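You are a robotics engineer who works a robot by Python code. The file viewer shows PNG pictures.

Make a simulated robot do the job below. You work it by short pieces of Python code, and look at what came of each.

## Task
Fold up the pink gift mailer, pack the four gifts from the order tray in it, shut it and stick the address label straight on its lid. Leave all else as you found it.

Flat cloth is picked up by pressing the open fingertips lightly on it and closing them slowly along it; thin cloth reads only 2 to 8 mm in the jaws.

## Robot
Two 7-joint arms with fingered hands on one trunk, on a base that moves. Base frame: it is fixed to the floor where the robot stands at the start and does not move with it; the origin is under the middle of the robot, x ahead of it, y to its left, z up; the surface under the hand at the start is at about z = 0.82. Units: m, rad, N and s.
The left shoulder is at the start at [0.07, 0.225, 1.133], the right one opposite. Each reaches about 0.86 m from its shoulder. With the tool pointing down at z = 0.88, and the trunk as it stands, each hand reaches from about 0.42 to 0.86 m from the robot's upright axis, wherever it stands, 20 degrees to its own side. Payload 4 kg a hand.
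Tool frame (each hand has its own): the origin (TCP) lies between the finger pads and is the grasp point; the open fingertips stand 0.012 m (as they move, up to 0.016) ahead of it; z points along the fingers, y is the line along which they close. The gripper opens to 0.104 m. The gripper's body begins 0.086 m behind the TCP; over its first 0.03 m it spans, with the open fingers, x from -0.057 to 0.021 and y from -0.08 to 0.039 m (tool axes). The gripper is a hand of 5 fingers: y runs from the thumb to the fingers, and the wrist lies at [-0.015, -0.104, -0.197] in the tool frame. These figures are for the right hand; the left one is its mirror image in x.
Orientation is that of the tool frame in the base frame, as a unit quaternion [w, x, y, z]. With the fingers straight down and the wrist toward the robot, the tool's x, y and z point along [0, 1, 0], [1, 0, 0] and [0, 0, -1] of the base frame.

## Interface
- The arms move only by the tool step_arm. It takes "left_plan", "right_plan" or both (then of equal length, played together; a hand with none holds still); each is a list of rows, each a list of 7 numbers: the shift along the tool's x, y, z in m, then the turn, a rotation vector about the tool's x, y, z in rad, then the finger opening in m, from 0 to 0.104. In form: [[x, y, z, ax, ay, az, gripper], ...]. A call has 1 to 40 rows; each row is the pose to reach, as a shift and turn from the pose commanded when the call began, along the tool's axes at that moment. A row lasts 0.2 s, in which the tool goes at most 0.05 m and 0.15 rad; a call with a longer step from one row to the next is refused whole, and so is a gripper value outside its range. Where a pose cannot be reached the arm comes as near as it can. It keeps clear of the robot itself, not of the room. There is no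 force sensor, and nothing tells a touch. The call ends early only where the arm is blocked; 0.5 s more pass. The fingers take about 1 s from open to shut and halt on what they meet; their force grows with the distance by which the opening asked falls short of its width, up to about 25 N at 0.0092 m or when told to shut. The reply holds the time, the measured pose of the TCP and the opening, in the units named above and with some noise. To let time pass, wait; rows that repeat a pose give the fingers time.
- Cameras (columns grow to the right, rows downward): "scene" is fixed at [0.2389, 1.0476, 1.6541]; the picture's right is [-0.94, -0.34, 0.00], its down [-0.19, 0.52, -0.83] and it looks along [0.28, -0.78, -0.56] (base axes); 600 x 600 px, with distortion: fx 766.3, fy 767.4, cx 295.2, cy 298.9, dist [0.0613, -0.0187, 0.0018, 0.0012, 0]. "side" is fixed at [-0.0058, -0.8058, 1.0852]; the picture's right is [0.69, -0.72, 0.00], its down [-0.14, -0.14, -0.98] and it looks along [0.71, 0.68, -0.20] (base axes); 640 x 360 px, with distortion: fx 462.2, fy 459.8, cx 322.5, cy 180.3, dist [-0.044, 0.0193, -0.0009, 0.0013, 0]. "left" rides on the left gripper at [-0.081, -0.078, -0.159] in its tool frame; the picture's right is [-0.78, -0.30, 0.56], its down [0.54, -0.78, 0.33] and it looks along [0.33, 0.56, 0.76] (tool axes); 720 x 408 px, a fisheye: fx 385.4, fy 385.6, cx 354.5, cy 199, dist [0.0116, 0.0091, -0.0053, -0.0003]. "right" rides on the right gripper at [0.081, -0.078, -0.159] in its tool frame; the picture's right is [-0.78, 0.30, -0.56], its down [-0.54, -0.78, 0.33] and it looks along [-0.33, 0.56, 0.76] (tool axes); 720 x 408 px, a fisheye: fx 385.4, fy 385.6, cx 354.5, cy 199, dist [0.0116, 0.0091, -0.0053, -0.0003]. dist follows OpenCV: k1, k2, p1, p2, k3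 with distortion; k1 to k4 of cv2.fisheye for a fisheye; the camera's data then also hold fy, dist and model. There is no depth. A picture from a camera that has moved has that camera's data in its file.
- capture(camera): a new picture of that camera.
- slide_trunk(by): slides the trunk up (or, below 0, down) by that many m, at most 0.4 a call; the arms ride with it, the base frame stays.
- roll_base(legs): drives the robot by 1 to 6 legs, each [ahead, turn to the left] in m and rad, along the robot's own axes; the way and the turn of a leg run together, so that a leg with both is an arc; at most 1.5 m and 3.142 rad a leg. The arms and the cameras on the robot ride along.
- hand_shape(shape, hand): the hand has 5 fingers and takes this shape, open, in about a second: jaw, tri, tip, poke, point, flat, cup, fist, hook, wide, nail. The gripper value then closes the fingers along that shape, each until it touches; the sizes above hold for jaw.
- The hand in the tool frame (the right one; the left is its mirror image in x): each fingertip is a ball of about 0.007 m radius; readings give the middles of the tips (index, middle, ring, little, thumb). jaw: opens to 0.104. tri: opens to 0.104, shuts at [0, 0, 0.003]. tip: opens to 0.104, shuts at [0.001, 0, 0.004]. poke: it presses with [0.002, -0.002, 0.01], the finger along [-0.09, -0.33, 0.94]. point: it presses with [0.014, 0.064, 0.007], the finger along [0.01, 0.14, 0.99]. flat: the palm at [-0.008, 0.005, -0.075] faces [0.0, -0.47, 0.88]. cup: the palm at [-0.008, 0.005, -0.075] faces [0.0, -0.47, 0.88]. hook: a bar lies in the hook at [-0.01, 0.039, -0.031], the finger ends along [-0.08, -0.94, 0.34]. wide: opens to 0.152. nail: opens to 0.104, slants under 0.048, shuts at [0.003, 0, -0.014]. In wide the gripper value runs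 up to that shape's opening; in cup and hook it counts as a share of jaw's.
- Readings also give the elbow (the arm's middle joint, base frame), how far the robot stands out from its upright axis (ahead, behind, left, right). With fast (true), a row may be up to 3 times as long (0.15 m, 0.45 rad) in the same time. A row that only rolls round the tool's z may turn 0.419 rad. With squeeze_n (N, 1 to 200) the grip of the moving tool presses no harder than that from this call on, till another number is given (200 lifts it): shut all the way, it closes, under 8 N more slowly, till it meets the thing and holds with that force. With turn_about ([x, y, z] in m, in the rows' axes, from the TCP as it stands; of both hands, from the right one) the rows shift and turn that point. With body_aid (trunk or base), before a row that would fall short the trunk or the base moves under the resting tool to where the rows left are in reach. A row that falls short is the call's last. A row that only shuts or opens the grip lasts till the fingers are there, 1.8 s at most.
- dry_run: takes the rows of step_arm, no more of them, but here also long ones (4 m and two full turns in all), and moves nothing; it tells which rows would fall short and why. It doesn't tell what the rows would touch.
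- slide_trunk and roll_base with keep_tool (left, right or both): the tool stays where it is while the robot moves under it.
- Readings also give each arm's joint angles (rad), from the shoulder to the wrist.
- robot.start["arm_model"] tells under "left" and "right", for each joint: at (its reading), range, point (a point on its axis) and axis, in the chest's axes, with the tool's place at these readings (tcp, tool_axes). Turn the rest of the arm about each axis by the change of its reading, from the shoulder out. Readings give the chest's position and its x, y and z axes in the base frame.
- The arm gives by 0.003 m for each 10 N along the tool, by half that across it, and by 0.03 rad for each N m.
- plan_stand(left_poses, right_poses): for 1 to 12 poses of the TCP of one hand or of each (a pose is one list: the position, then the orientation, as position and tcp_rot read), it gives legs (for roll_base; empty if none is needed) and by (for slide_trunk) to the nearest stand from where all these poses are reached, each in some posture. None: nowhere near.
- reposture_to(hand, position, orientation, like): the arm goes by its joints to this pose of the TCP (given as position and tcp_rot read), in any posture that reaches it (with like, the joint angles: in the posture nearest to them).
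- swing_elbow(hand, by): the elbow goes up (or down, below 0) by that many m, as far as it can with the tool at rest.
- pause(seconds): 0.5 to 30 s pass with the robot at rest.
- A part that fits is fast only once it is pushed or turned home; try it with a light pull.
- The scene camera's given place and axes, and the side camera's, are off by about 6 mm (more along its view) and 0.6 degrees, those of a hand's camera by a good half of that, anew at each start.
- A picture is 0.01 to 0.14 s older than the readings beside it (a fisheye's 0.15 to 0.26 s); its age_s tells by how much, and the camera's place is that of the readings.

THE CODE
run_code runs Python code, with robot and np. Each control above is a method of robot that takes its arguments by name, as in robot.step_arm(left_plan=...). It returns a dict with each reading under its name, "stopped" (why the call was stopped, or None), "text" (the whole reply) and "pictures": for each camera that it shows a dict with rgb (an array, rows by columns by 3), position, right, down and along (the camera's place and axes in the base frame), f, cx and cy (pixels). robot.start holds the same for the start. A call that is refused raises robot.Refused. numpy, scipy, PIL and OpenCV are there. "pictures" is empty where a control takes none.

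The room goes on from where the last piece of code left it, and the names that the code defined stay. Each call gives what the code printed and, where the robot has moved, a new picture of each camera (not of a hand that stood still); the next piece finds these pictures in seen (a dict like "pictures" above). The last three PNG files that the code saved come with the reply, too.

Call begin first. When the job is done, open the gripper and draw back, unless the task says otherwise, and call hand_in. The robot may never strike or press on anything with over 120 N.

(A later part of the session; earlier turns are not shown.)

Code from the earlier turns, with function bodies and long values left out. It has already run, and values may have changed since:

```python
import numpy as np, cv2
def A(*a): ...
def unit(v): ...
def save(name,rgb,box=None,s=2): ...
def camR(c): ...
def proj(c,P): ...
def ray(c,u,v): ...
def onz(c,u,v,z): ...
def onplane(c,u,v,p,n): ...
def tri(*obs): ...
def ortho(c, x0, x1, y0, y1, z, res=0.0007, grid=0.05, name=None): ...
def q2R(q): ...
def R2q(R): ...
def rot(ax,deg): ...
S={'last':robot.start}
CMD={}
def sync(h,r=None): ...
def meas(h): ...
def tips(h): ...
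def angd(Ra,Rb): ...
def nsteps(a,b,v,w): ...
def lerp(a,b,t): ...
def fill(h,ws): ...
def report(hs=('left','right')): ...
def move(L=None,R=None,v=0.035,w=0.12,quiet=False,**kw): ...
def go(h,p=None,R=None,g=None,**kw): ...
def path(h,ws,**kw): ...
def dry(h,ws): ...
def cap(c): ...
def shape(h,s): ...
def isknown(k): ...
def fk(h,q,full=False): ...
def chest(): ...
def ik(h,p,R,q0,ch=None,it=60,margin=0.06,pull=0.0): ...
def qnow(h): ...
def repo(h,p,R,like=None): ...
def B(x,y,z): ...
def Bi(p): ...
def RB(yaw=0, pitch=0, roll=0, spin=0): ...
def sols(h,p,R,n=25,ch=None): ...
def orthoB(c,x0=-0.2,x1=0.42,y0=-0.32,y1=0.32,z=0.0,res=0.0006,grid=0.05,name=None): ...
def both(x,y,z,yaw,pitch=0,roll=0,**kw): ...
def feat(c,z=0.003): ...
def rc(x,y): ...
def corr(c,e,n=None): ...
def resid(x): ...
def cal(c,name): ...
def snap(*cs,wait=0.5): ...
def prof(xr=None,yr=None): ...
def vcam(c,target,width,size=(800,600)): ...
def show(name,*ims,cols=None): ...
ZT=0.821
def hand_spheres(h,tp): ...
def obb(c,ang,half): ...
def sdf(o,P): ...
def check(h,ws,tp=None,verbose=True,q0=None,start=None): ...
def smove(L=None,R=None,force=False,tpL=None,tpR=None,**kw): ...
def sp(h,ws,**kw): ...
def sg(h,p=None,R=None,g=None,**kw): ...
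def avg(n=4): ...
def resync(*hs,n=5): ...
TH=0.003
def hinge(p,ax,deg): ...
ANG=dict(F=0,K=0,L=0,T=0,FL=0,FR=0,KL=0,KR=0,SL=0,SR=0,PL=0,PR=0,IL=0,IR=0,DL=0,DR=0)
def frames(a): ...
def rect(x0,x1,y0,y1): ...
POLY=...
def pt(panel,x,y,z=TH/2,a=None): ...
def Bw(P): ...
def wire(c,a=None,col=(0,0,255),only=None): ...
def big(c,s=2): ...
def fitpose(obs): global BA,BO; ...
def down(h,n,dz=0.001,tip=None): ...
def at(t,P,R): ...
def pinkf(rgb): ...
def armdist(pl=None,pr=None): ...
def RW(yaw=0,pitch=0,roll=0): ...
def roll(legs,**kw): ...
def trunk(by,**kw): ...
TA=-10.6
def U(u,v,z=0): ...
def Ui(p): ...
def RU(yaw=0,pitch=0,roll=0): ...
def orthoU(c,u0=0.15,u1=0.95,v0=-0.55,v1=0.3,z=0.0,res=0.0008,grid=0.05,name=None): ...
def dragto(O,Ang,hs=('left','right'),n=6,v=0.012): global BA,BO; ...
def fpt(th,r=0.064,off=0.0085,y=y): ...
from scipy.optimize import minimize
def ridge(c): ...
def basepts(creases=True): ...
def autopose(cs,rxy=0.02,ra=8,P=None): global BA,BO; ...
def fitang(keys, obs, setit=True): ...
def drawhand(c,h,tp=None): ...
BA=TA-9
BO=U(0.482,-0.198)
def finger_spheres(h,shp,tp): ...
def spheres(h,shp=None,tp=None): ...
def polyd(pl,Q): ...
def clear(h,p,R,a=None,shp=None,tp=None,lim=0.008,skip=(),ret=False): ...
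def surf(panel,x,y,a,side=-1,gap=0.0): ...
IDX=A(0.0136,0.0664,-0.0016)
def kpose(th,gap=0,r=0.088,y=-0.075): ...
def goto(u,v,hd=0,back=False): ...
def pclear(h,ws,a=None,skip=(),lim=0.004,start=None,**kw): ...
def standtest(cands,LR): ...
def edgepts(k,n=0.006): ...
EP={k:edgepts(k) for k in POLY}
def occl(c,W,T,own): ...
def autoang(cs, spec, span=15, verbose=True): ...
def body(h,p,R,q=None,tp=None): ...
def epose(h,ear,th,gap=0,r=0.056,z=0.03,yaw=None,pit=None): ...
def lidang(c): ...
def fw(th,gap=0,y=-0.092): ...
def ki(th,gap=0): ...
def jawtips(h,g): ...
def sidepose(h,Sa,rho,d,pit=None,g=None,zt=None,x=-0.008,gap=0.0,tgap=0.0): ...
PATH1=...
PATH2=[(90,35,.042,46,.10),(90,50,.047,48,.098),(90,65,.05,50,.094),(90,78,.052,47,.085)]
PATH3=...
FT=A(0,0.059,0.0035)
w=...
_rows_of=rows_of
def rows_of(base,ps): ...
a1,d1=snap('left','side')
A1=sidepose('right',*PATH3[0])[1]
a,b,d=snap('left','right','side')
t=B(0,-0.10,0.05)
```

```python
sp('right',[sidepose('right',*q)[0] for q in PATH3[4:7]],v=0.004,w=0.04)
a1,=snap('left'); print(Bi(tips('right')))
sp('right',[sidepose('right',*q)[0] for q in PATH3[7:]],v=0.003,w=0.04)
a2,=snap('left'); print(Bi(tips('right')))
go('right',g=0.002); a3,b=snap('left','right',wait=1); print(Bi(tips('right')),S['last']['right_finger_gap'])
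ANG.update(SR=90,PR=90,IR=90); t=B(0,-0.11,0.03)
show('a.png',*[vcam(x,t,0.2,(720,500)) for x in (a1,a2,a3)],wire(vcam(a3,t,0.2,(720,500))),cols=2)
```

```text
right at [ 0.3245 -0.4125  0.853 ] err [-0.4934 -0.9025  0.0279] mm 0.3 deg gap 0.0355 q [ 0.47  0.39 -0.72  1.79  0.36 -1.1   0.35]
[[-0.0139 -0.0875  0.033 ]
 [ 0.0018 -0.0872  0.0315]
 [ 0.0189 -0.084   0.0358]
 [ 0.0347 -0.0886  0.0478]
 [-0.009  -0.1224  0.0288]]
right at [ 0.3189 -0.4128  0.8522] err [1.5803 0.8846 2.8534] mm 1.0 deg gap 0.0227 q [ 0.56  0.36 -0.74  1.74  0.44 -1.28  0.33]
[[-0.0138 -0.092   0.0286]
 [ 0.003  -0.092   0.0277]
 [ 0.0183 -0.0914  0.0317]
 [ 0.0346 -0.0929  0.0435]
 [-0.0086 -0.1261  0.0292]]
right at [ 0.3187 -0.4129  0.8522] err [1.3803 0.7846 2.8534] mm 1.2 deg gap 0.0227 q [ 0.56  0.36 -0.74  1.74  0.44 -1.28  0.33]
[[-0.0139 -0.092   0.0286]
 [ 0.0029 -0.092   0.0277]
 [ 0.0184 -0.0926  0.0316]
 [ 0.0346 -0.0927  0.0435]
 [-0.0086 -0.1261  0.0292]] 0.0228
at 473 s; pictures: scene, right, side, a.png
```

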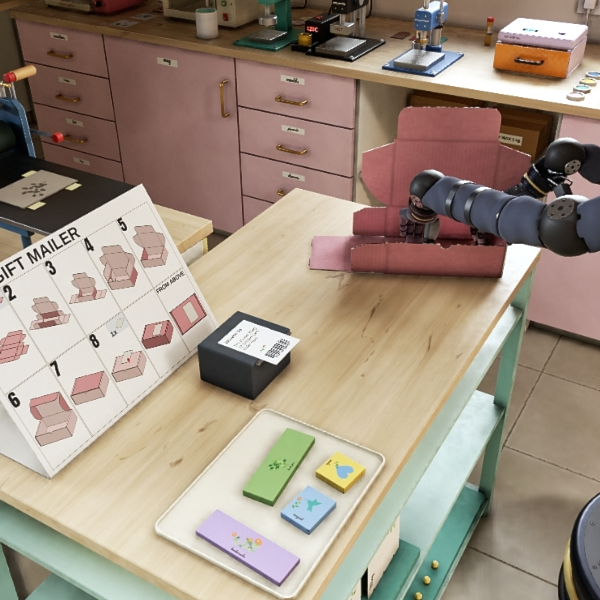

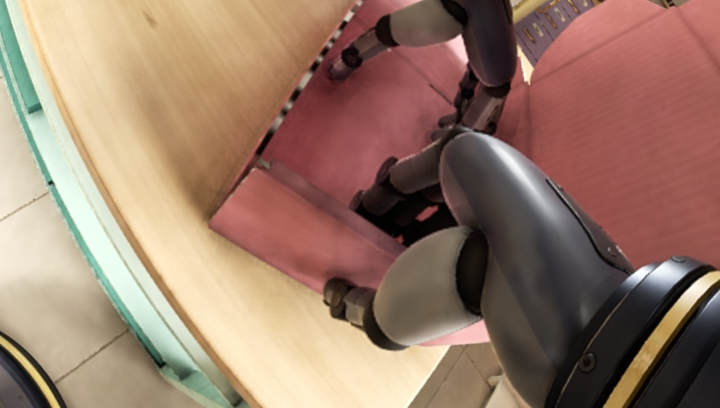

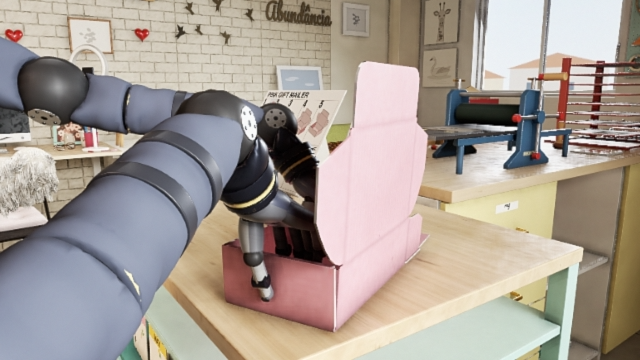

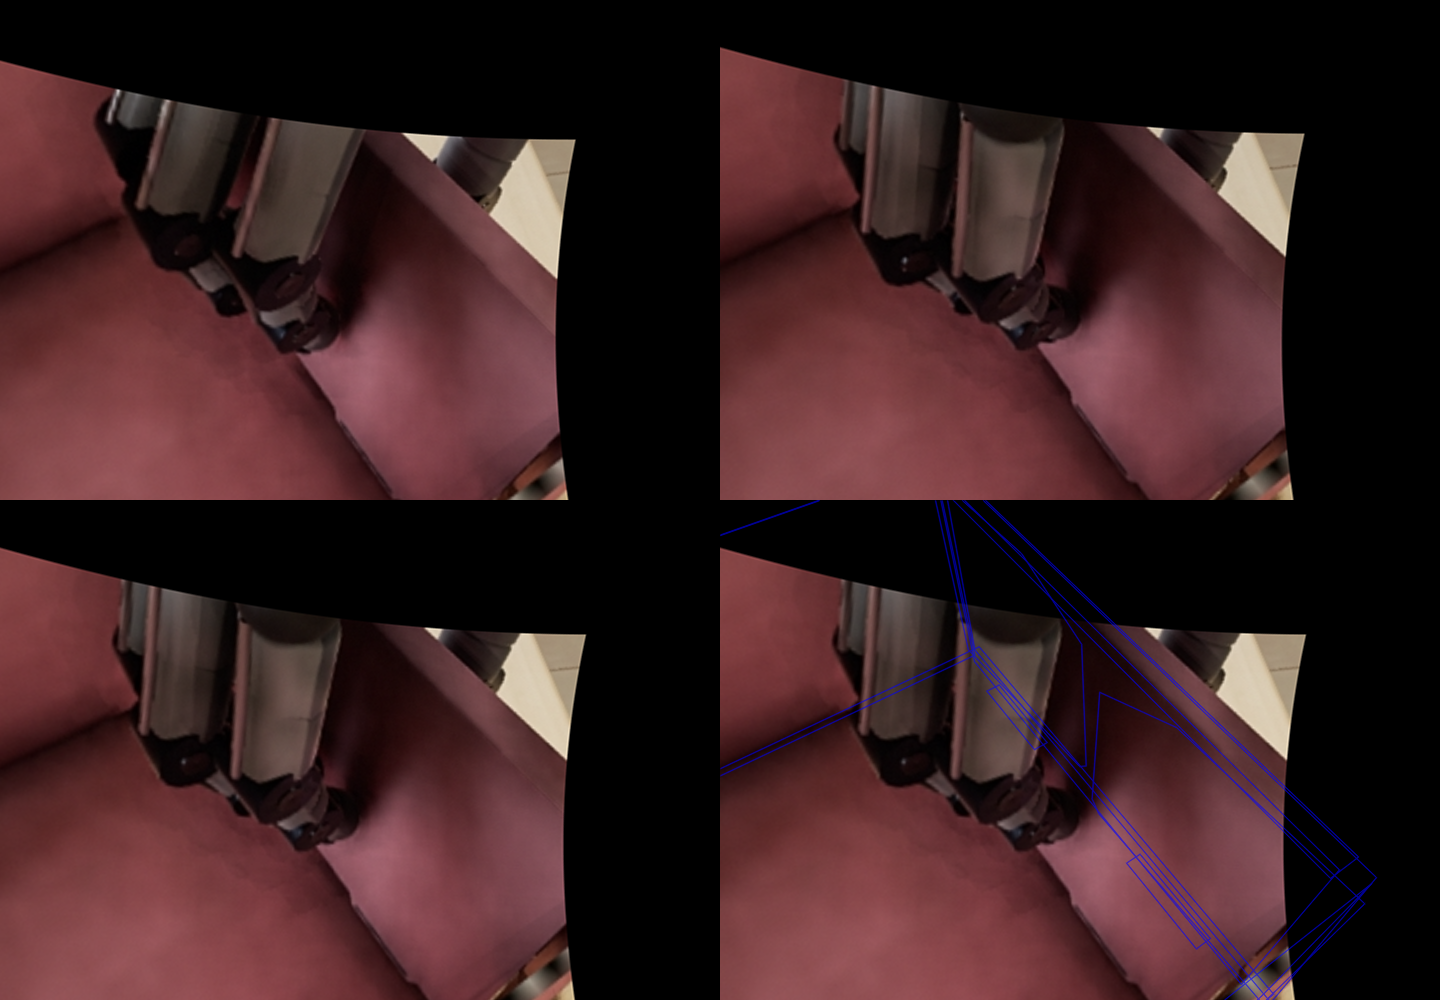

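```python
p0,R0_=CMD['right'][:2]; print(Bi(p0))
for dz,pit in ((0.003,4),(0.004,10),(0.005,16)):
    go('right',p0+A(0,0,dz),RB(90,pit),0.0,v=0.003,w=0.04); S['last']=robot.pause(seconds=0.6); print(S['last']['right_finger_gap'],Bi(tips('right'))[[0,1,4]].round(4).tolist())
    if S['last']['right_finger_gap']<0.012: break
a3,b=snap('left','right')
show('a.png',wire(vcam(a3,t,0.2,(720,500)),only=['base','IR']),vcam(b,B(-0.05,-0.115,0.07),0.08,(720,500)))
```

```text
[-0.008  -0.1138  0.0283]
right at [ 0.318  -0.4137  0.8539] err [ 0.6803 -0.0154  1.5534] mm 0.4 deg gap 0.0221 q [ 0.52  0.38 -0.73  1.77  0.4  -1.22  0.34]
0.022 [[-0.0133, -0.0929, 0.0317], [0.0035, -0.0929, 0.0306], [-0.0077, -0.1257, 0.0301]]
right at [ 0.3176 -0.4143  0.854 ] err [ 0.2803 -0.6154  0.6534] mm 0.4 deg gap 0.0172 q [ 0.46  0.41 -0.72  1.82  0.36 -1.1   0.36]
0.0167 [[-0.0129, -0.0981, 0.0323], [0.0036, -0.0981, 0.0325], [-0.0083, -0.1233, 0.0292]]
right at [ 0.3176 -0.4137  0.855 ] err [ 0.2803 -0.0154  0.6534] mm 0.4 deg gap 0.0118 q [ 0.39  0.43 -0.7   1.86  0.29 -0.98  0.38]
0.0113 [[-0.0134, -0.1015, 0.0349], [0.0036, -0.102, 0.0339], [-0.0079, -0.1218, 0.0298]]
at 479 s; pictures: scene, right, side, a.png
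```

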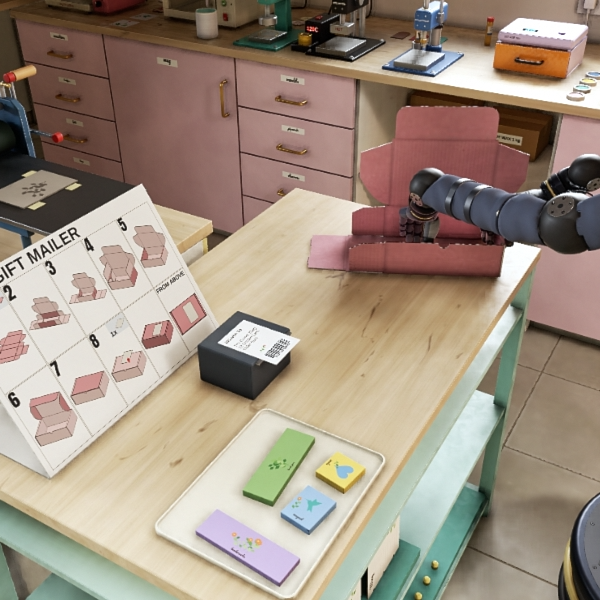

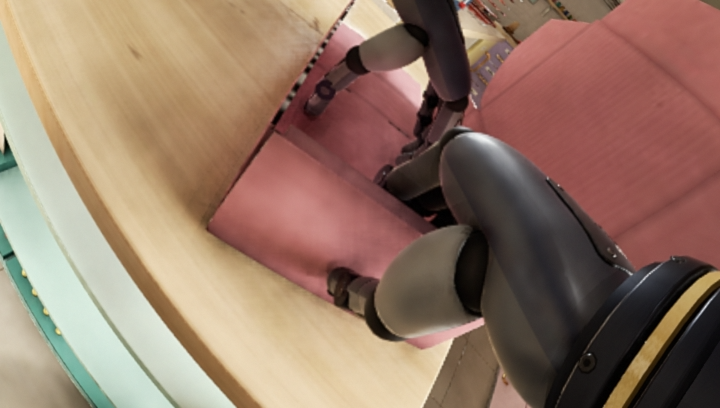

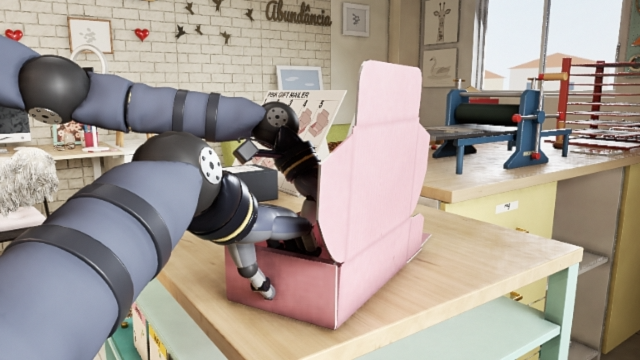

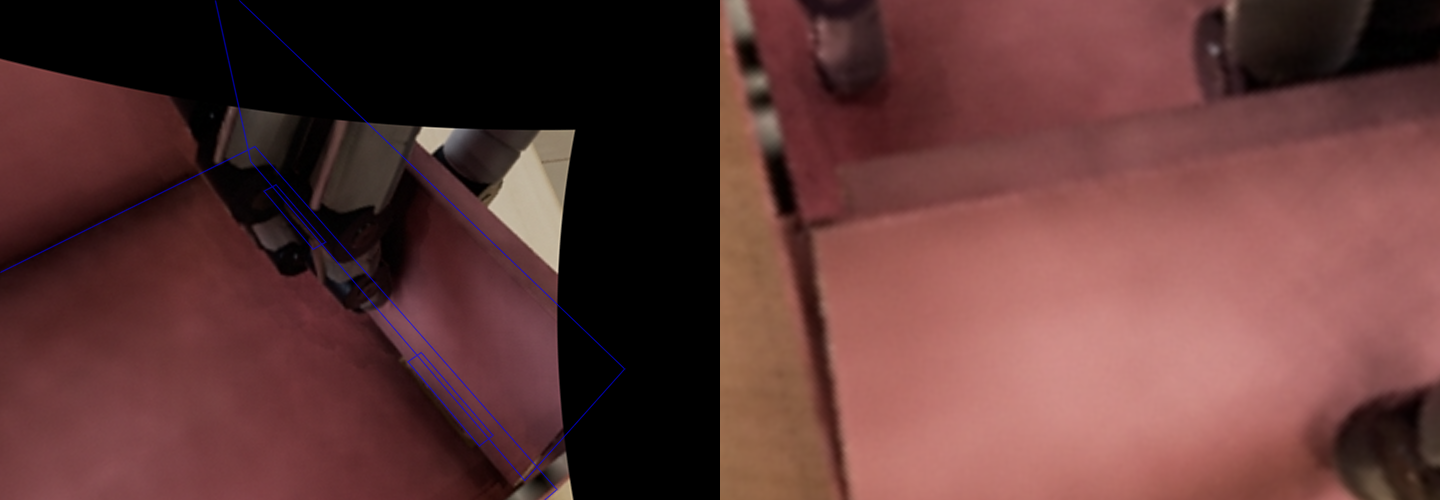

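```python
for dz,pit in ((0.005,21),(0.004,12),(0.003,3)):
    go('right',p0+A(0,0,dz),RB(90,pit),0.0,v=0.003,w=0.04); S['last']=robot.pause(seconds=0.6); print(S['last']['right_finger_gap'],Bi(tips('right'))[[0,1,4]].round(4).tolist())
a2,=snap('left',wait=0)
for g in (0.014,0.022,0.04): go('right',g=g,quiet=True)
a3,b=snap('left','right'); print(S['last']['right_finger_gap'])
show('a.png',vcam(a2,t,0.2,(720,500)),vcam(a3,t,0.2,(720,500)))
```

```text
right at [ 0.3162 -0.4142  0.8546] err [-1.1197 -0.5154  0.2534] mm 0.8 deg gap 0.0108 q [ 0.33  0.44 -0.69  1.87  0.23 -0.88  0.39]
0.0108 [[-0.0128, -0.1027, 0.0354], [0.0039, -0.1033, 0.0348], [-0.0075, -0.1227, 0.0292]]
right at [ 0.3164 -0.414   0.855 ] err [-0.9197 -0.3154  1.6534] mm 0.4 deg gap 0.0089 q [ 0.44  0.42 -0.72  1.84  0.33 -1.05  0.38]
0.0079 [[-0.0134, -0.1037, 0.0332], [0.0042, -0.1032, 0.0328], [-0.0078, -0.1226, 0.0292]]
right at [ 0.3168 -0.4141  0.8547] err [-0.5197 -0.4154  2.3534] mm 0.5 deg gap 0.0079 q [ 0.53  0.38 -0.74  1.77  0.42 -1.22  0.35]
0.0079 [[-0.0136, -0.1034, 0.0322], [0.0045, -0.1029, 0.0311], [-0.0074, -0.1227, 0.0303]]
0.0393
at 488 s; pictures: scene, right, side, a.png
```

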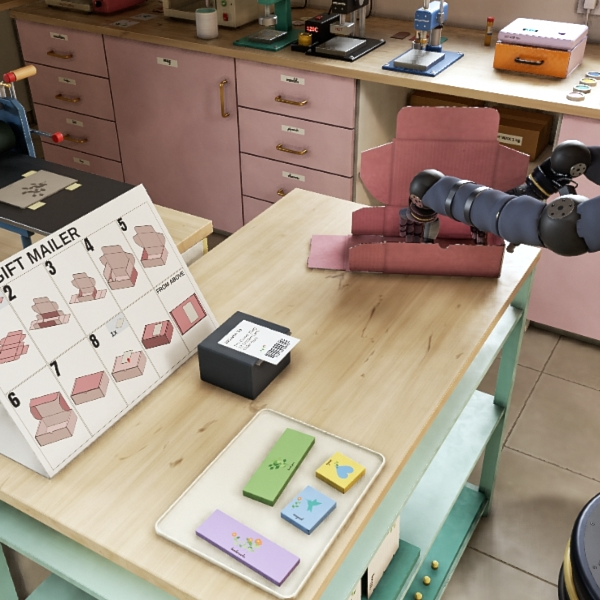

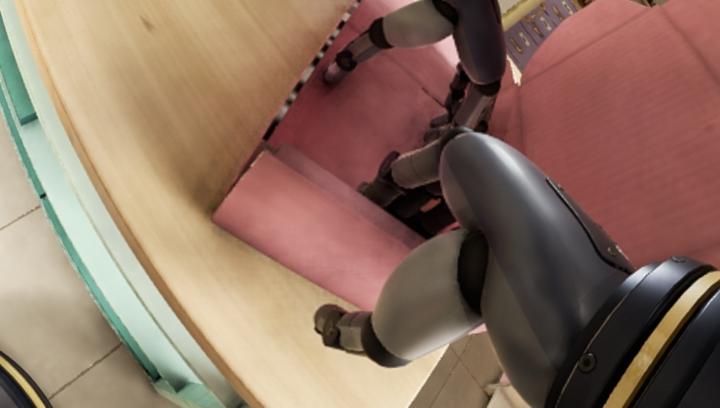

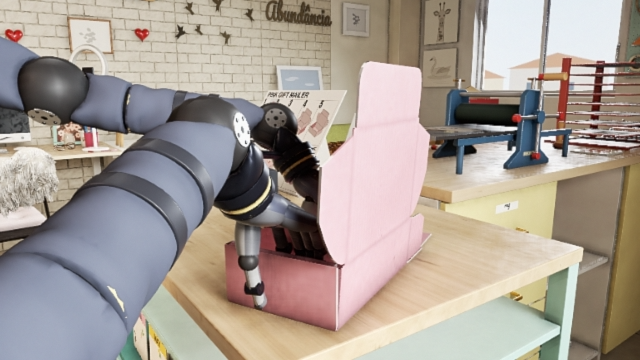

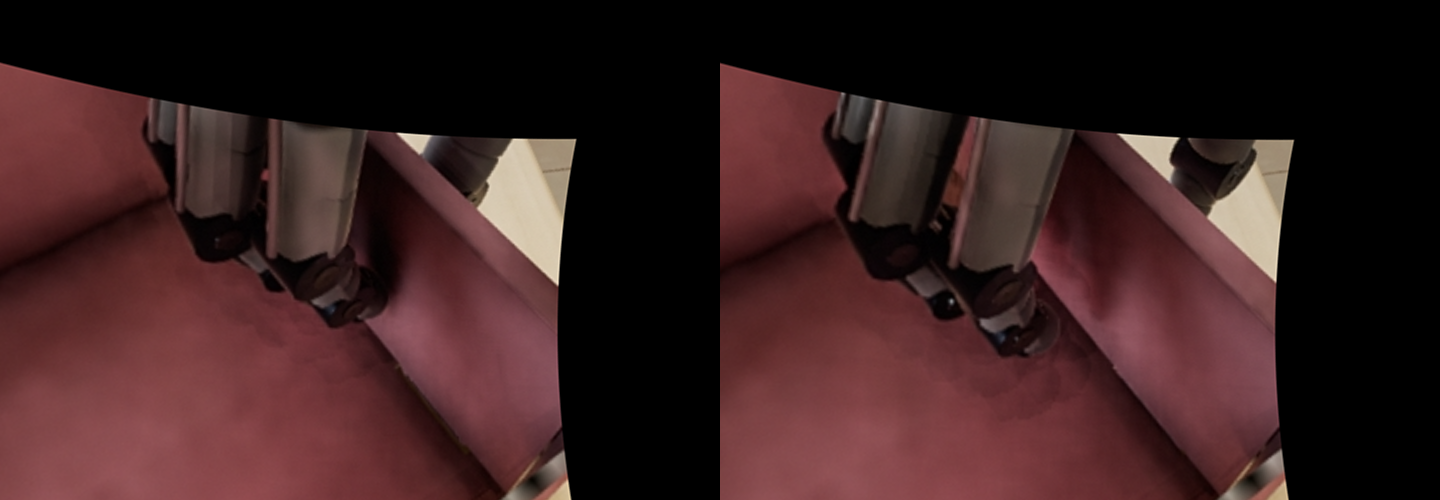

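```python
sp('right',[(CMD['right'][0]+A(0,0,0.085),RB(90,5)),(B(-0.02,-0.17,0.15),RB(80,10))],v=0.02)
sp('right',[(U(0.34,-0.62,0.17),RU(15,10))])
sp('left',[(B(-0.006,0.035,0.03),None,0.07),(B(-0.012,0.035,0.11),),(B(-0.08,0.03,0.115),RB(0,2),0.05)],v=0.02)
a,b,d=snap('left','right','side'); autopose([a,b],0.008,4)
autoang([a,b,d],[(['K','L'],['K','L','T','DR','DL']),(['F'],['F','FL'])],5)
show('a.png',wire(a),wire(b))
def dragways(h,O,Ang,start,n=10):
    return [(BO+(O-BO)*t+rot('z',(Ang-BA)*t)@(start[0]-BO),rot('z',(Ang-BA)*t)@start[1]) for t in np.arange(1,n+1)/n]
st=(B(-0.078,0.03,0.048),RB(0,2))
check('left',[st]+dragways('left',U(0.49,-0.255),TA+70,st)); print(dry('left',[st]+dragways('left',U(0.49,-0.255),TA+70,st)))
```

```text
right at [ 0.2574 -0.4181  0.972 ] err [-2.5464 -1.247   1.    ] mm 0.2 deg gap 0.0395 q [ 0.53  0.42 -0.67  2.22  0.29 -1.59  0.61]
right at [ 0.2207 -0.6754  0.9931] err [ 0.5518 -3.4366  2.1   ] mm 0.3 deg gap 0.0395 q [ 0.15  1.04 -0.02  2.09  1.   -1.13  0.22]
left at [ 0.4361 -0.3063  0.9345] err [-1.0891  0.1672 -1.5   ] mm 0.3 deg gap 0.0488 q [ 1.12  0.42 -1.05  1.19  1.4  -1.1  -0.53]
pose moved [1.4 7.6] mm -0.5 deg score 0.35 u,v [ 0.5014 -0.3038] rel table -64.7
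{'K': 84.0, 'L': -0.8} score 0.95 (median 0.77)
{'F': 87.1} score 1.37 (median 1.21)
left check: ikerr 0.0002 (first None) jointmargin 0.04 qend [ 1.01 -0.36 -0.94  0.69 -0.01 -1.9   1.97] {} 
every row is in reach
left fingertips at the last pose, as now bent (base frame): [[0.39, -0.368, 0.866], [0.376, -0.359, 0.866], [0.362, -0.349, 0.869], [0.349, -0.341, 0.882], [0.352, -0.42, 0.865]]
at 496 s; pictures: scene, right, left, side, a.png
```

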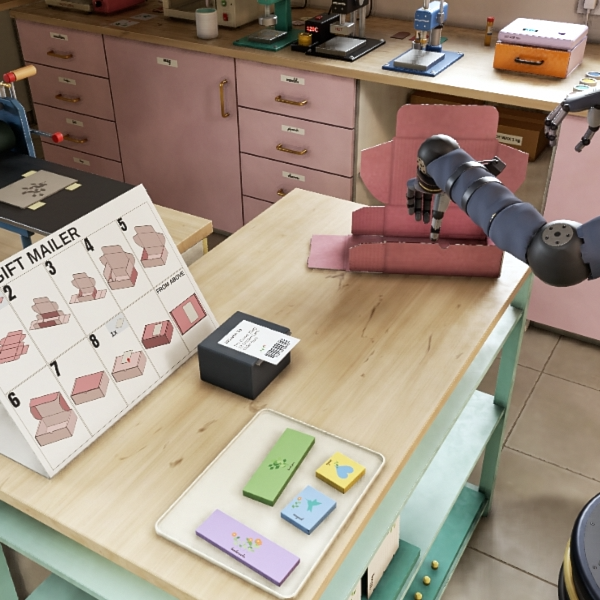

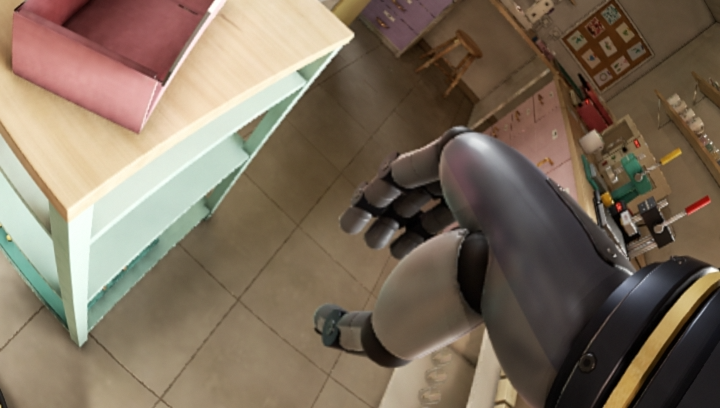

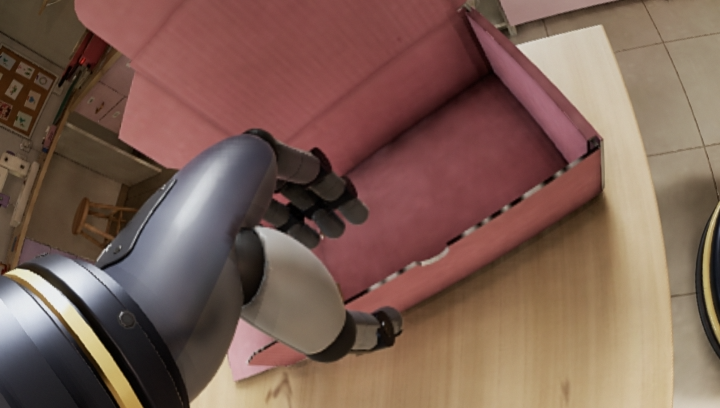

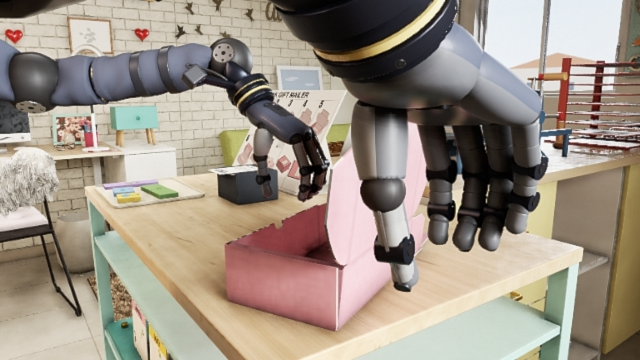

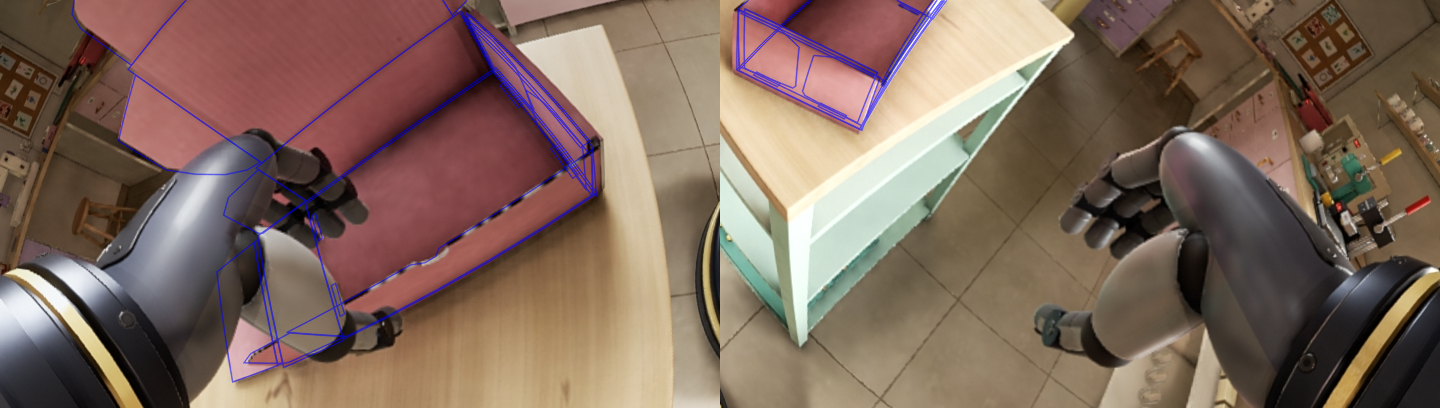

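```python
sg('left',*st,v=0.015)
go('left',g=0.0,squeeze_n=20); S['last']=robot.pause(seconds=0.6)
dragto(U(0.53,-0.24),TA+0,hs=('left',),v=0.012)
a,=snap('left'); d=snap('side',wait=0)[0]
def autopose2(cs,rxy=0.015,ra=10,panels=None):
    # edge-based fit of the box pose using its visible outline
    global BO,BA
    panels=panels or list(POLY); T=frames(ANG); G=[];PP=[]
    for c in cs:
        lab=cv2.cvtColor(c['rgb'].astype(np.float32)/255,cv2.COLOR_RGB2Lab)*A(.5,1,1).astype(np.float32); lab=cv2.GaussianBlur(lab,(0,0),1.2)
        G.append((cv2.Sobel(lab,-1,1,0)/8,cv2.Sobel(lab,-1,0,1)/8)); P=[]
        for k in panels:
            E=EP[k][::2]; Q=np.c_[E[:,:2],np.full(len(E),TH/2)]@T[k][:3,:3].T+T[k][:3,3]; D=np.c_[E[:,2:],np.zeros(len(E))]@T[k][:3,:3].T
            P.append(np.c_[Q,D][~occl(c,Bw(Q),T,k)])
        PP.append(np.vstack(P))
    def sc(x):
        Rz=rot('z',x[2]); o=A(x[0],x[1],ZT); s=0
        for c,g,P in zip(cs,G,PP):
            W=o+P[:,:3]@Rz.T; uv=proj(c,W); t=proj(c,W+P[:,3:]@Rz.T*.001)-uv; t/=np.linalg.norm(t,axis=1,keepdims=True)+1e-9
            m=np.clip(uv,-10,2000).astype(np.float32)[None]
            v=cv2.remap(g[0],m,None,cv2.INTER_LINEAR)[0]*t[:,1:2]-cv2.remap(g[1],m,None,cv2.INTER_LINEAR)[0]*t[:,0:1]
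            s+=np.minimum(np.linalg.norm(v,axis=1),2.5).mean()
        return s
    g=np.arange(-rxy,rxy+1e-9,0.003); X=[A(BO[0]+x,BO[1]+y,BA+a) for x in g for y in g for a in np.arange(-ra,ra+.1,1.5)]
    s=np.array([sc(x) for x in X]); k=A(.001,.001,.5); best=None
    for i in np.argsort(-s)[:4]:
        r=minimize(lambda d:-sc(X[i]+d*k),np.zeros(3),method='Nelder-Mead',options=dict(initial_simplex=np.vstack([np.zeros(3),np.eye(3)*1.5]),xatol=.05,fatol=1e-4))
        if best is None or r.fun<best[0]: best=(r.fun,X[i]+r.x*k)
    x=best[1]; print('pose moved',((A(x[0],x[1],ZT)-BO)@rot('z',BA)*1000).round(1)[:2],'mm %.1f deg'%(x[2]-BA),'score %.2f (median %.2f)'%(-best[0],np.median(s)),end=' ')
    BO=A(x[0],x[1],ZT); BA=x[2]; print('u,v',Ui(BO)[:2],'rel table %.1f'%(BA-TA))
s_,=snap('scene',wait=0)
autopose2([a,d,s_],0.018,12)
show('a.png',wire(a),cv2.resize(wire(d),(725,408)))
```

```text
left at [ 0.4453 -0.3067  0.8696] err [-0.8689  1.1177  0.6   ] mm 0.3 deg gap 0.0494 q [ 1.05  0.35 -1.05  1.03  1.4  -1.02 -0.69]
left at [ 0.4454 -0.3072  0.8691] err [-0.7689  0.6177  0.1   ] mm 0.3 deg gap 0.0 q [ 1.05  0.35 -1.05  1.03  1.4  -1.02 -0.69]
left at [ 0.4057 -0.2885  0.8686] err [ 0.043   1.0624 -0.4   ] mm 0.4 deg gap 0.0 q [ 0.87  0.4  -1.08  1.58  0.37 -1.33  1.  ]
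pose moved [-0.7  0.1] mm 3.2 deg score 4.47 (median 2.55) u,v [ 0.5293 -0.2399] rel table 3.2
at 508 s; pictures: scene, left, side, a.png
```

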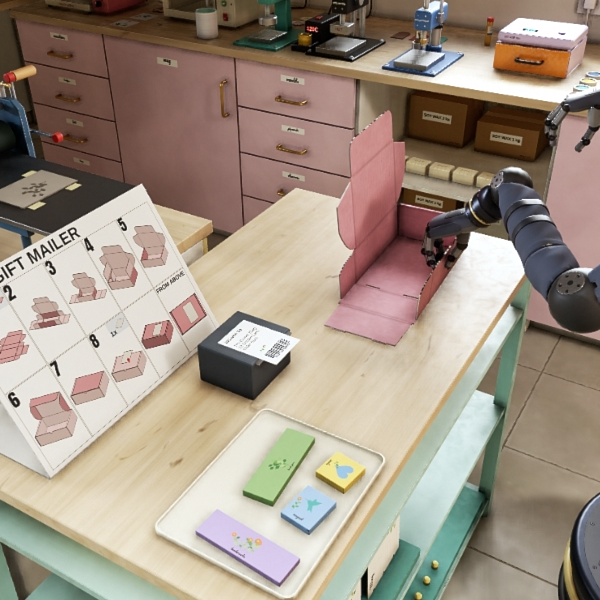

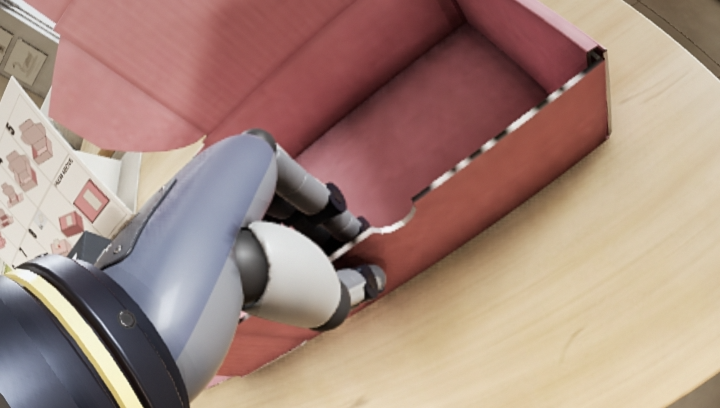

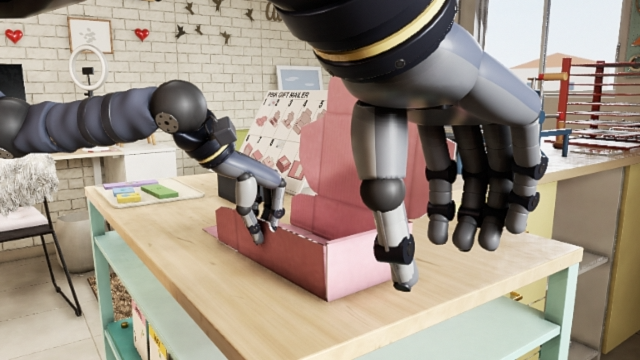

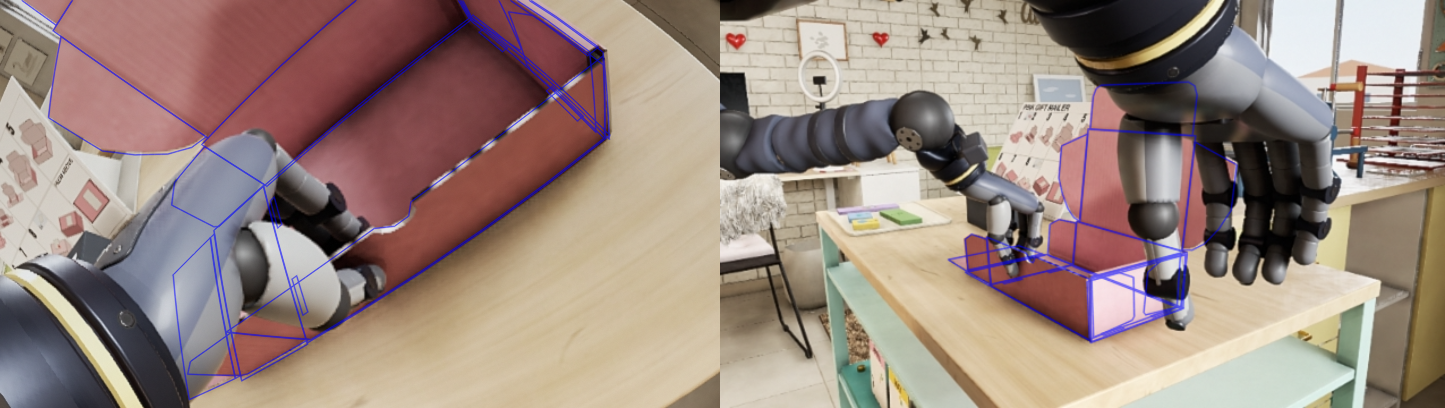

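```python
dragto(U(0.488,-0.255),TA+62,hs=('left',),v=0.012)
go('left',g=0.05,squeeze_n=200); S['last']=robot.pause(seconds=0.5)
w=[(CMD['left'][0]+A(0,0,0.07),),(U(0.36,-0.27,0.16),RU(20,5)),(U(0.27,-0.08,0.16),RU(-25,15))]
pclear('left',w); sp('left',w,v=0.025)
a,d,s_=snap('left','side','scene'); autopose2([a,d,s_],0.012,9)
show('a.png',wire(a),cv2.resize(wire(d),(725,408)))
```

```text
left at [ 0.3572 -0.3774  0.8695] err [-1.7582  0.728   0.5   ] mm 0.4 deg gap 0.0 q [ 1.02 -0.15 -1.22  1.03  0.26 -1.93  1.96]
left at [ 0.3571 -0.3771  0.8693] err [-1.8582  1.028   0.3   ] mm 0.4 deg gap 0.0486 q [ 1.02 -0.15 -1.22  1.03  0.26 -1.93  1.96]
left at [ 0.2516 -0.1286  0.9825] err [ 0.9236 -0.2983  1.5   ] mm 0.3 deg gap 0.0486 q [ 1.47  1.39 -1.81  2.48  0.49 -0.78  1.1 ]
pose moved [-0.7  2.1] mm 0.4 deg score 4.65 (median 3.04) u,v [ 0.4858 -0.2547] rel table 62.4
at 521 s; pictures: scene, left, side, a.png
```

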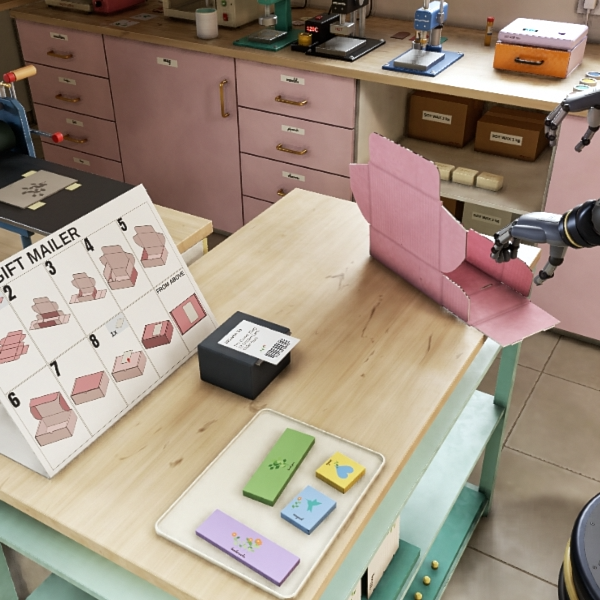

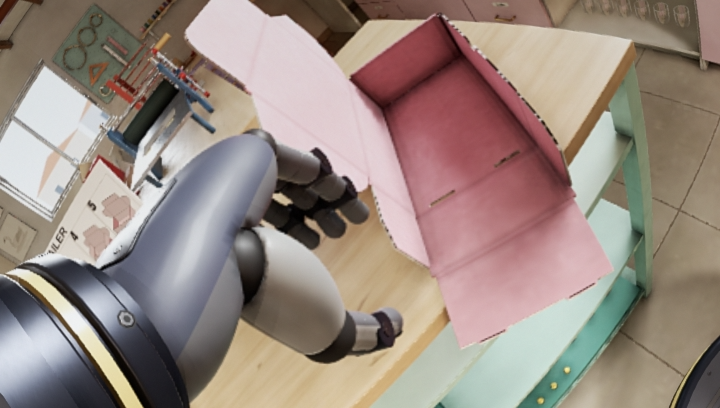

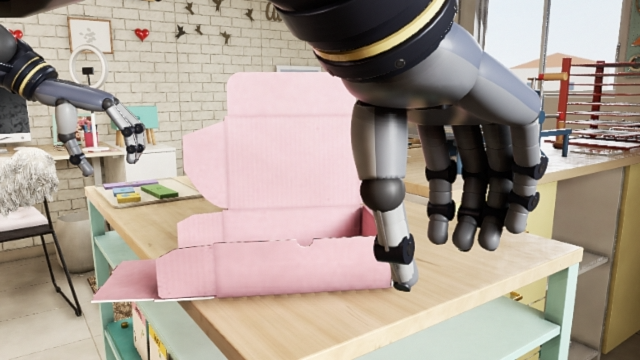

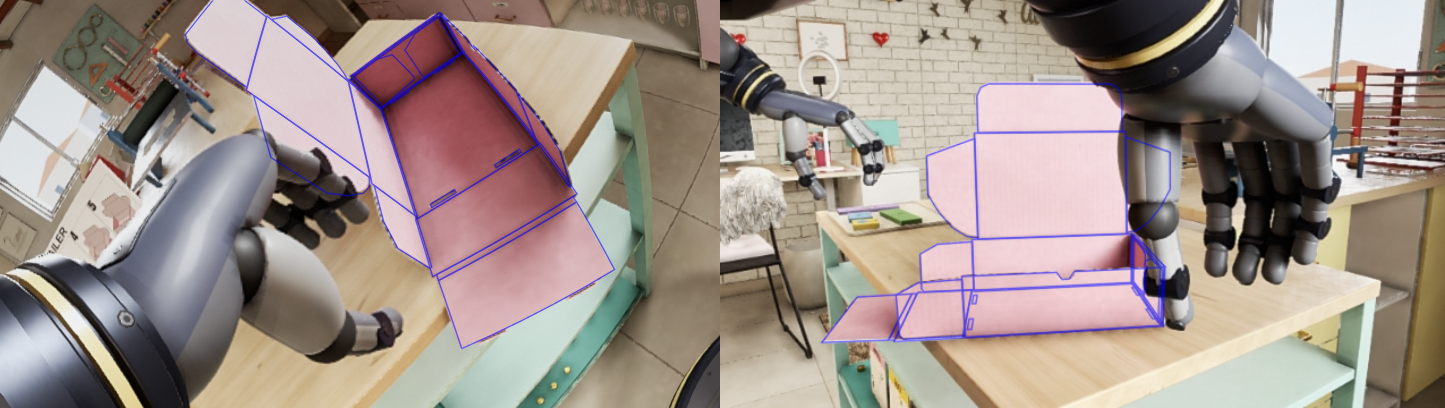

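```python
trunk(0.045,keep_tool='both')
w=[(U(0.42,-0.45,0.17),RU(50,5),0.085),(B(-0.012,-0.022,0.12),RB(0,0)),(B(-0.008,-0.022,0.03),)]
pclear('right',w,tp=jawtips('right',0.085)); sp('right',w,v=0.02)
shape('left','point'); resync('left','right',n=1); print(S['last']['left_fingertips'])
IDXL=A(S['last']['left_fingertips'][0])
sg('right',B(-0.008,-0.022,0.0085),v=0.006); print(Bi(tips('right')))
w=[at(IDXL,B(0.115,0.20,0.10),RB(-105,25)),epose('left','KL',0,gap=0.015)]
w2=[epose('left','KL',t) for t in list(range(0,131,10))+[135]]
pclear('left',w); print(dry('left',w+w2))
sp('left',w,v=0.02); sp('left',w2,v=0.008,w=0.06)
S['last']=robot.pause(seconds=1.0)
sp('left',[epose('left','KL',t,gap=0.003) for t in (125,115,100,85)]+[epose('left','KL',80,gap=0.04)],v=0.01)
ANG['KL']=93
a,b,d,s_=snap('left','right','side','scene'); autopose([a,b],0.006,3)
autoang([a,b,d,s_],[(['K','L'],['K','L','T','DR','DL']),(['KL'],['KL'])],8)
show('a.png',wire(a),wire(b))
```

```text
None [-0.2115, -0.2467, 1.2685] {}
right at [ 0.4478 -0.3615  0.8489] err [ 4.8048 -1.9268 -2.1   ] mm 0.4 deg gap 0.084 q [ 0.97 -0.02 -0.75  0.62  1.05 -0.99 -0.83]
left at [ 0.2507 -0.1292  0.9827] err [ 0.0236 -0.8983  1.7   ] mm 0.3 deg gap 0.096 q [ 1.37  1.34 -1.88  2.42  0.26 -0.73  1.23]
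right at [ 0.4479 -0.3615  0.849 ] err [ 4.9048 -1.9268 -2.    ] mm 0.4 deg gap 0.084 q [ 0.97 -0.02 -0.75  0.62  1.05 -0.99 -0.83]
[[-0.0135  0.0633 -0.0004]
 [ 0.0104 -0.0069 -0.0571]
 [ 0.0247 -0.0094 -0.0632]
 [ 0.0367 -0.0101 -0.0667]
 [-0.0181  0.0307 -0.0257]]
right at [ 0.4423 -0.3606  0.8336] err [-0.6952 -1.0268  4.1   ] mm 0.3 deg gap 0.0841 q [ 0.95 -0.03 -0.75  0.61  1.05 -0.96 -0.84]
[[ 0.0401 -0.0173  0.009 ]
 [ 0.0395 -0.0337  0.0079]
 [ 0.0395 -0.051   0.0134]
 [ 0.0388 -0.0642  0.0276]
 [-0.0592 -0.0215  0.0091]]
every row is in reach
left fingertips at the last pose, as now bent (base frame): [[0.386, -0.262, 0.853], [0.312, -0.207, 0.87], [0.313, -0.191, 0.873], [0.316, -0.179, 0.876], [0.347, -0.251, 0.861]]
left at [ 0.3354 -0.0982  0.8175] err [ 0.0336 -0.7024 -1.3755] mm 0.4 deg gap 0.096 q [ 0.45  1.08 -1.12  1.61 -0.32  0.16  1.27]
left at [ 0.3384 -0.2285  0.8237] err [-1.5359  0.2864  1.7704] mm 0.4 deg gap 0.0 q [ 0.34  0.65 -1.05  1.78 -0.52 -0.76  1.38]
left at [ 0.2803 -0.1582  0.8265] err [1.4952 0.4746 0.2837] mm 0.2 deg gap 0.0958 q [ 0.28  1.01 -1.08  1.93 -0.46 -0.39  1.38]
pose moved [ 0.7 -3.1] mm 2.2 deg score 0.56 u,v [ 0.4889 -0.2555] rel table 64.6
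{'K': 81.9, 'L': 5.5} score 0.93 (median 0.68)
{'KL': 94.6} score 1.82 (median 1.55)
at 545 s; pictures: scene, right, left, side, a.png
```

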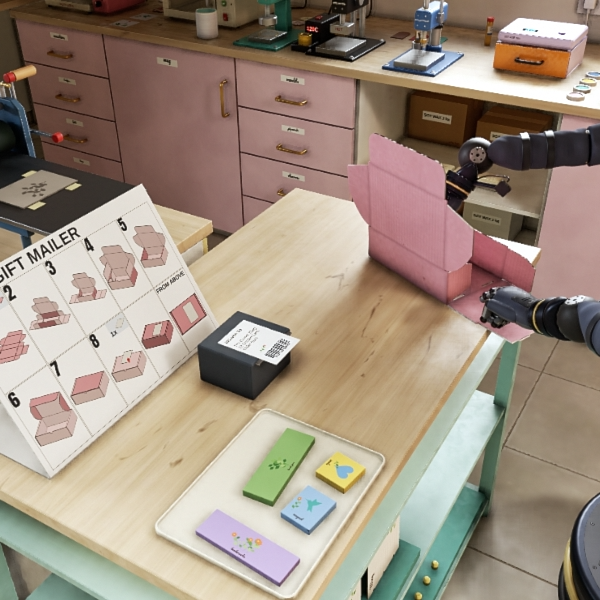

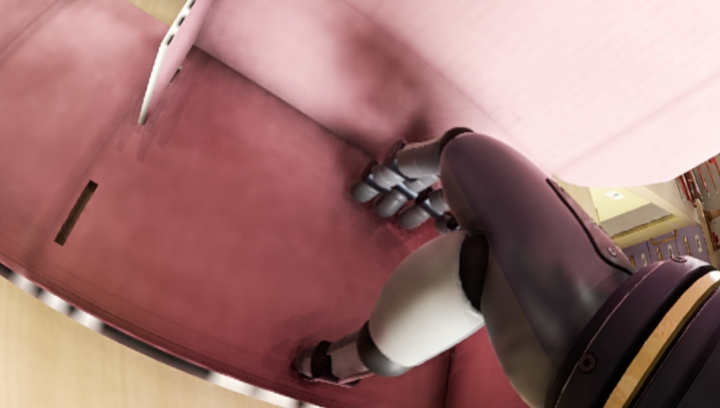

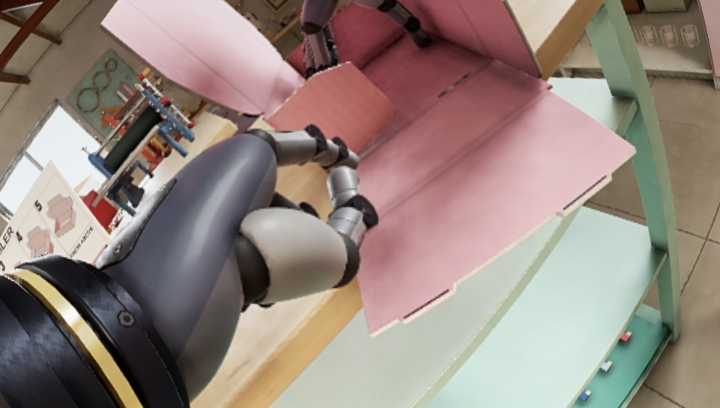

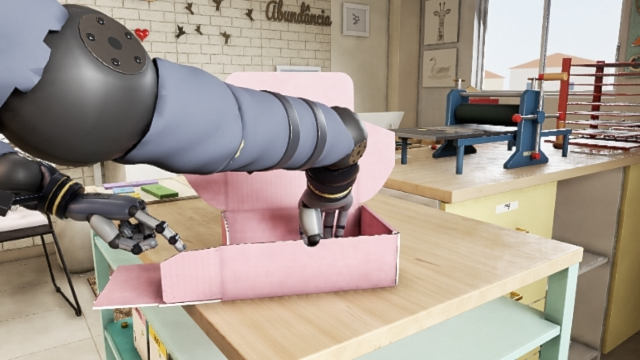

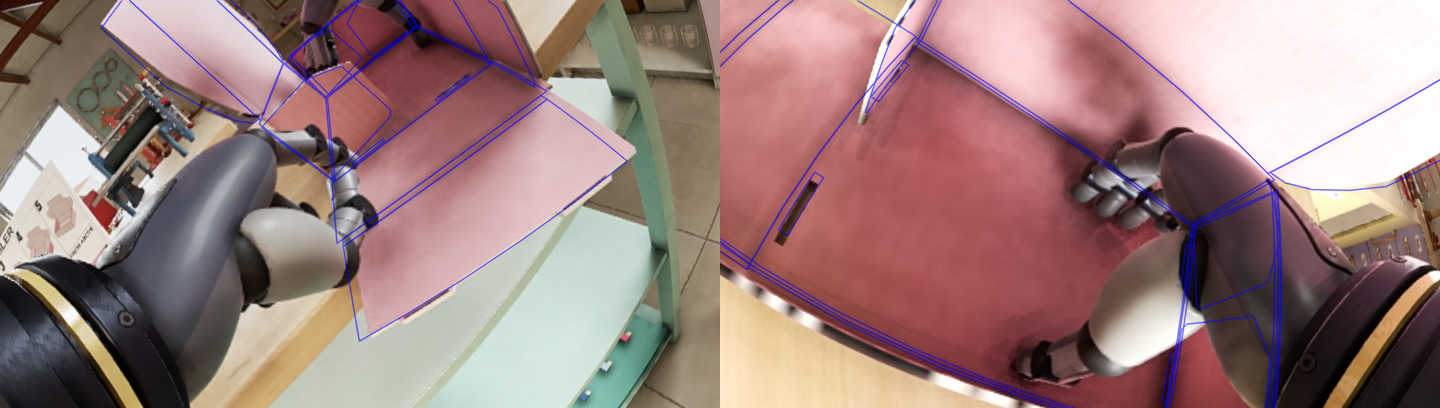

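```python
ANG.update(K=84,L=0)
autopose2([a,b,d,s_],0.006,3,panels=['base','F','FL','SL','IL','SR','K'])
autoang([a,b,d,s_],[(['K','L'],['K','L','T','DR','DL']),(['KL'],['KL'])],6)
go('right',CMD['right'][0]-A(0,0,0.0015),quiet=True)
w=[at(IDXL,B(-0.02,0.215,0.04),RB(-72,25)),at(IDXL,B(-0.10,0.215,0.04),RB(-55,25)),epose('left','FL',0,gap=0.012)]
w2=[epose('left','FL',t) for t in list(range(0,131,10))+[134]]
pclear('left',w); print(dry('left',w+w2))
sp('left',w,v=0.02); sp('left',w2,v=0.008,w=0.06)
S['last']=robot.pause(seconds=1.0)
sp('left',[epose('left','FL',t,gap=0.003) for t in (125,115,100,85)]+[epose('left','FL',80,gap=0.04),at(IDXL,B(0.0,0.23,0.09),RB(-85,20))],v=0.012)
ANG['FL']=93
a,b,d,s_=snap('left','right','side','scene'); autopose2([a,b,d,s_],0.006,4.5,panels=['base','F','SL','IL','SR','K'])
autoang([a,b,d,s_],[(['F'],['F']),(['FL'],['FL']),(['KL'],['KL'])],8)
show('a.png',wire(big(a)),wire(big(b)),cols=1)
```

```text
pose moved [-1.2 -0.5] mm 1.3 deg score 6.01 (median 4.82) u,v [ 0.4888 -0.2569] rel table 65.9
{'K': 85.9, 'L': -1.4} score 1.00 (median 0.74)
{'KL': 95.8} score 2.15 (median 1.86)
every row is in reach
left fingertips at the last pose, as now bent (base frame): [[0.346, -0.321, 0.851], [0.276, -0.263, 0.874], [0.278, -0.247, 0.877], [0.281, -0.235, 0.881], [0.307, -0.308, 0.862]]
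left at [ 0.1773 -0.3148  0.8217] err [ 0.0238 -1.889   1.2856] mm 0.2 deg gap 0.0958 q [ 0.02  0.18 -1.12  1.84 -0.95 -1.42  1.36]
left at [ 0.3005 -0.2846  0.8247] err [1.1198 0.15   0.9117] mm 0.5 deg gap 0.0958 q [ 0.3   0.52 -1.04  1.82 -0.44 -0.86  1.19]
left at [ 0.1995 -0.1694  0.8905] err [0.2586 0.9962 1.5258] mm 0.4 deg gap 0.0958 q [ 0.1   1.02 -0.98  2.35 -0.31 -0.91  1.2 ]
pose moved [1.4 0.3] mm -0.4 deg score 6.53 (median 4.87) u,v [ 0.4891 -0.2555] rel table 65.5
{'F': 86.4} score 2.21 (median 1.86)
{'FL': 94.8} score 2.24 (median 2.04)
{'KL': 95.6} score 2.23 (median 1.81)
at 561 s; pictures: scene, left, side, a.png
```

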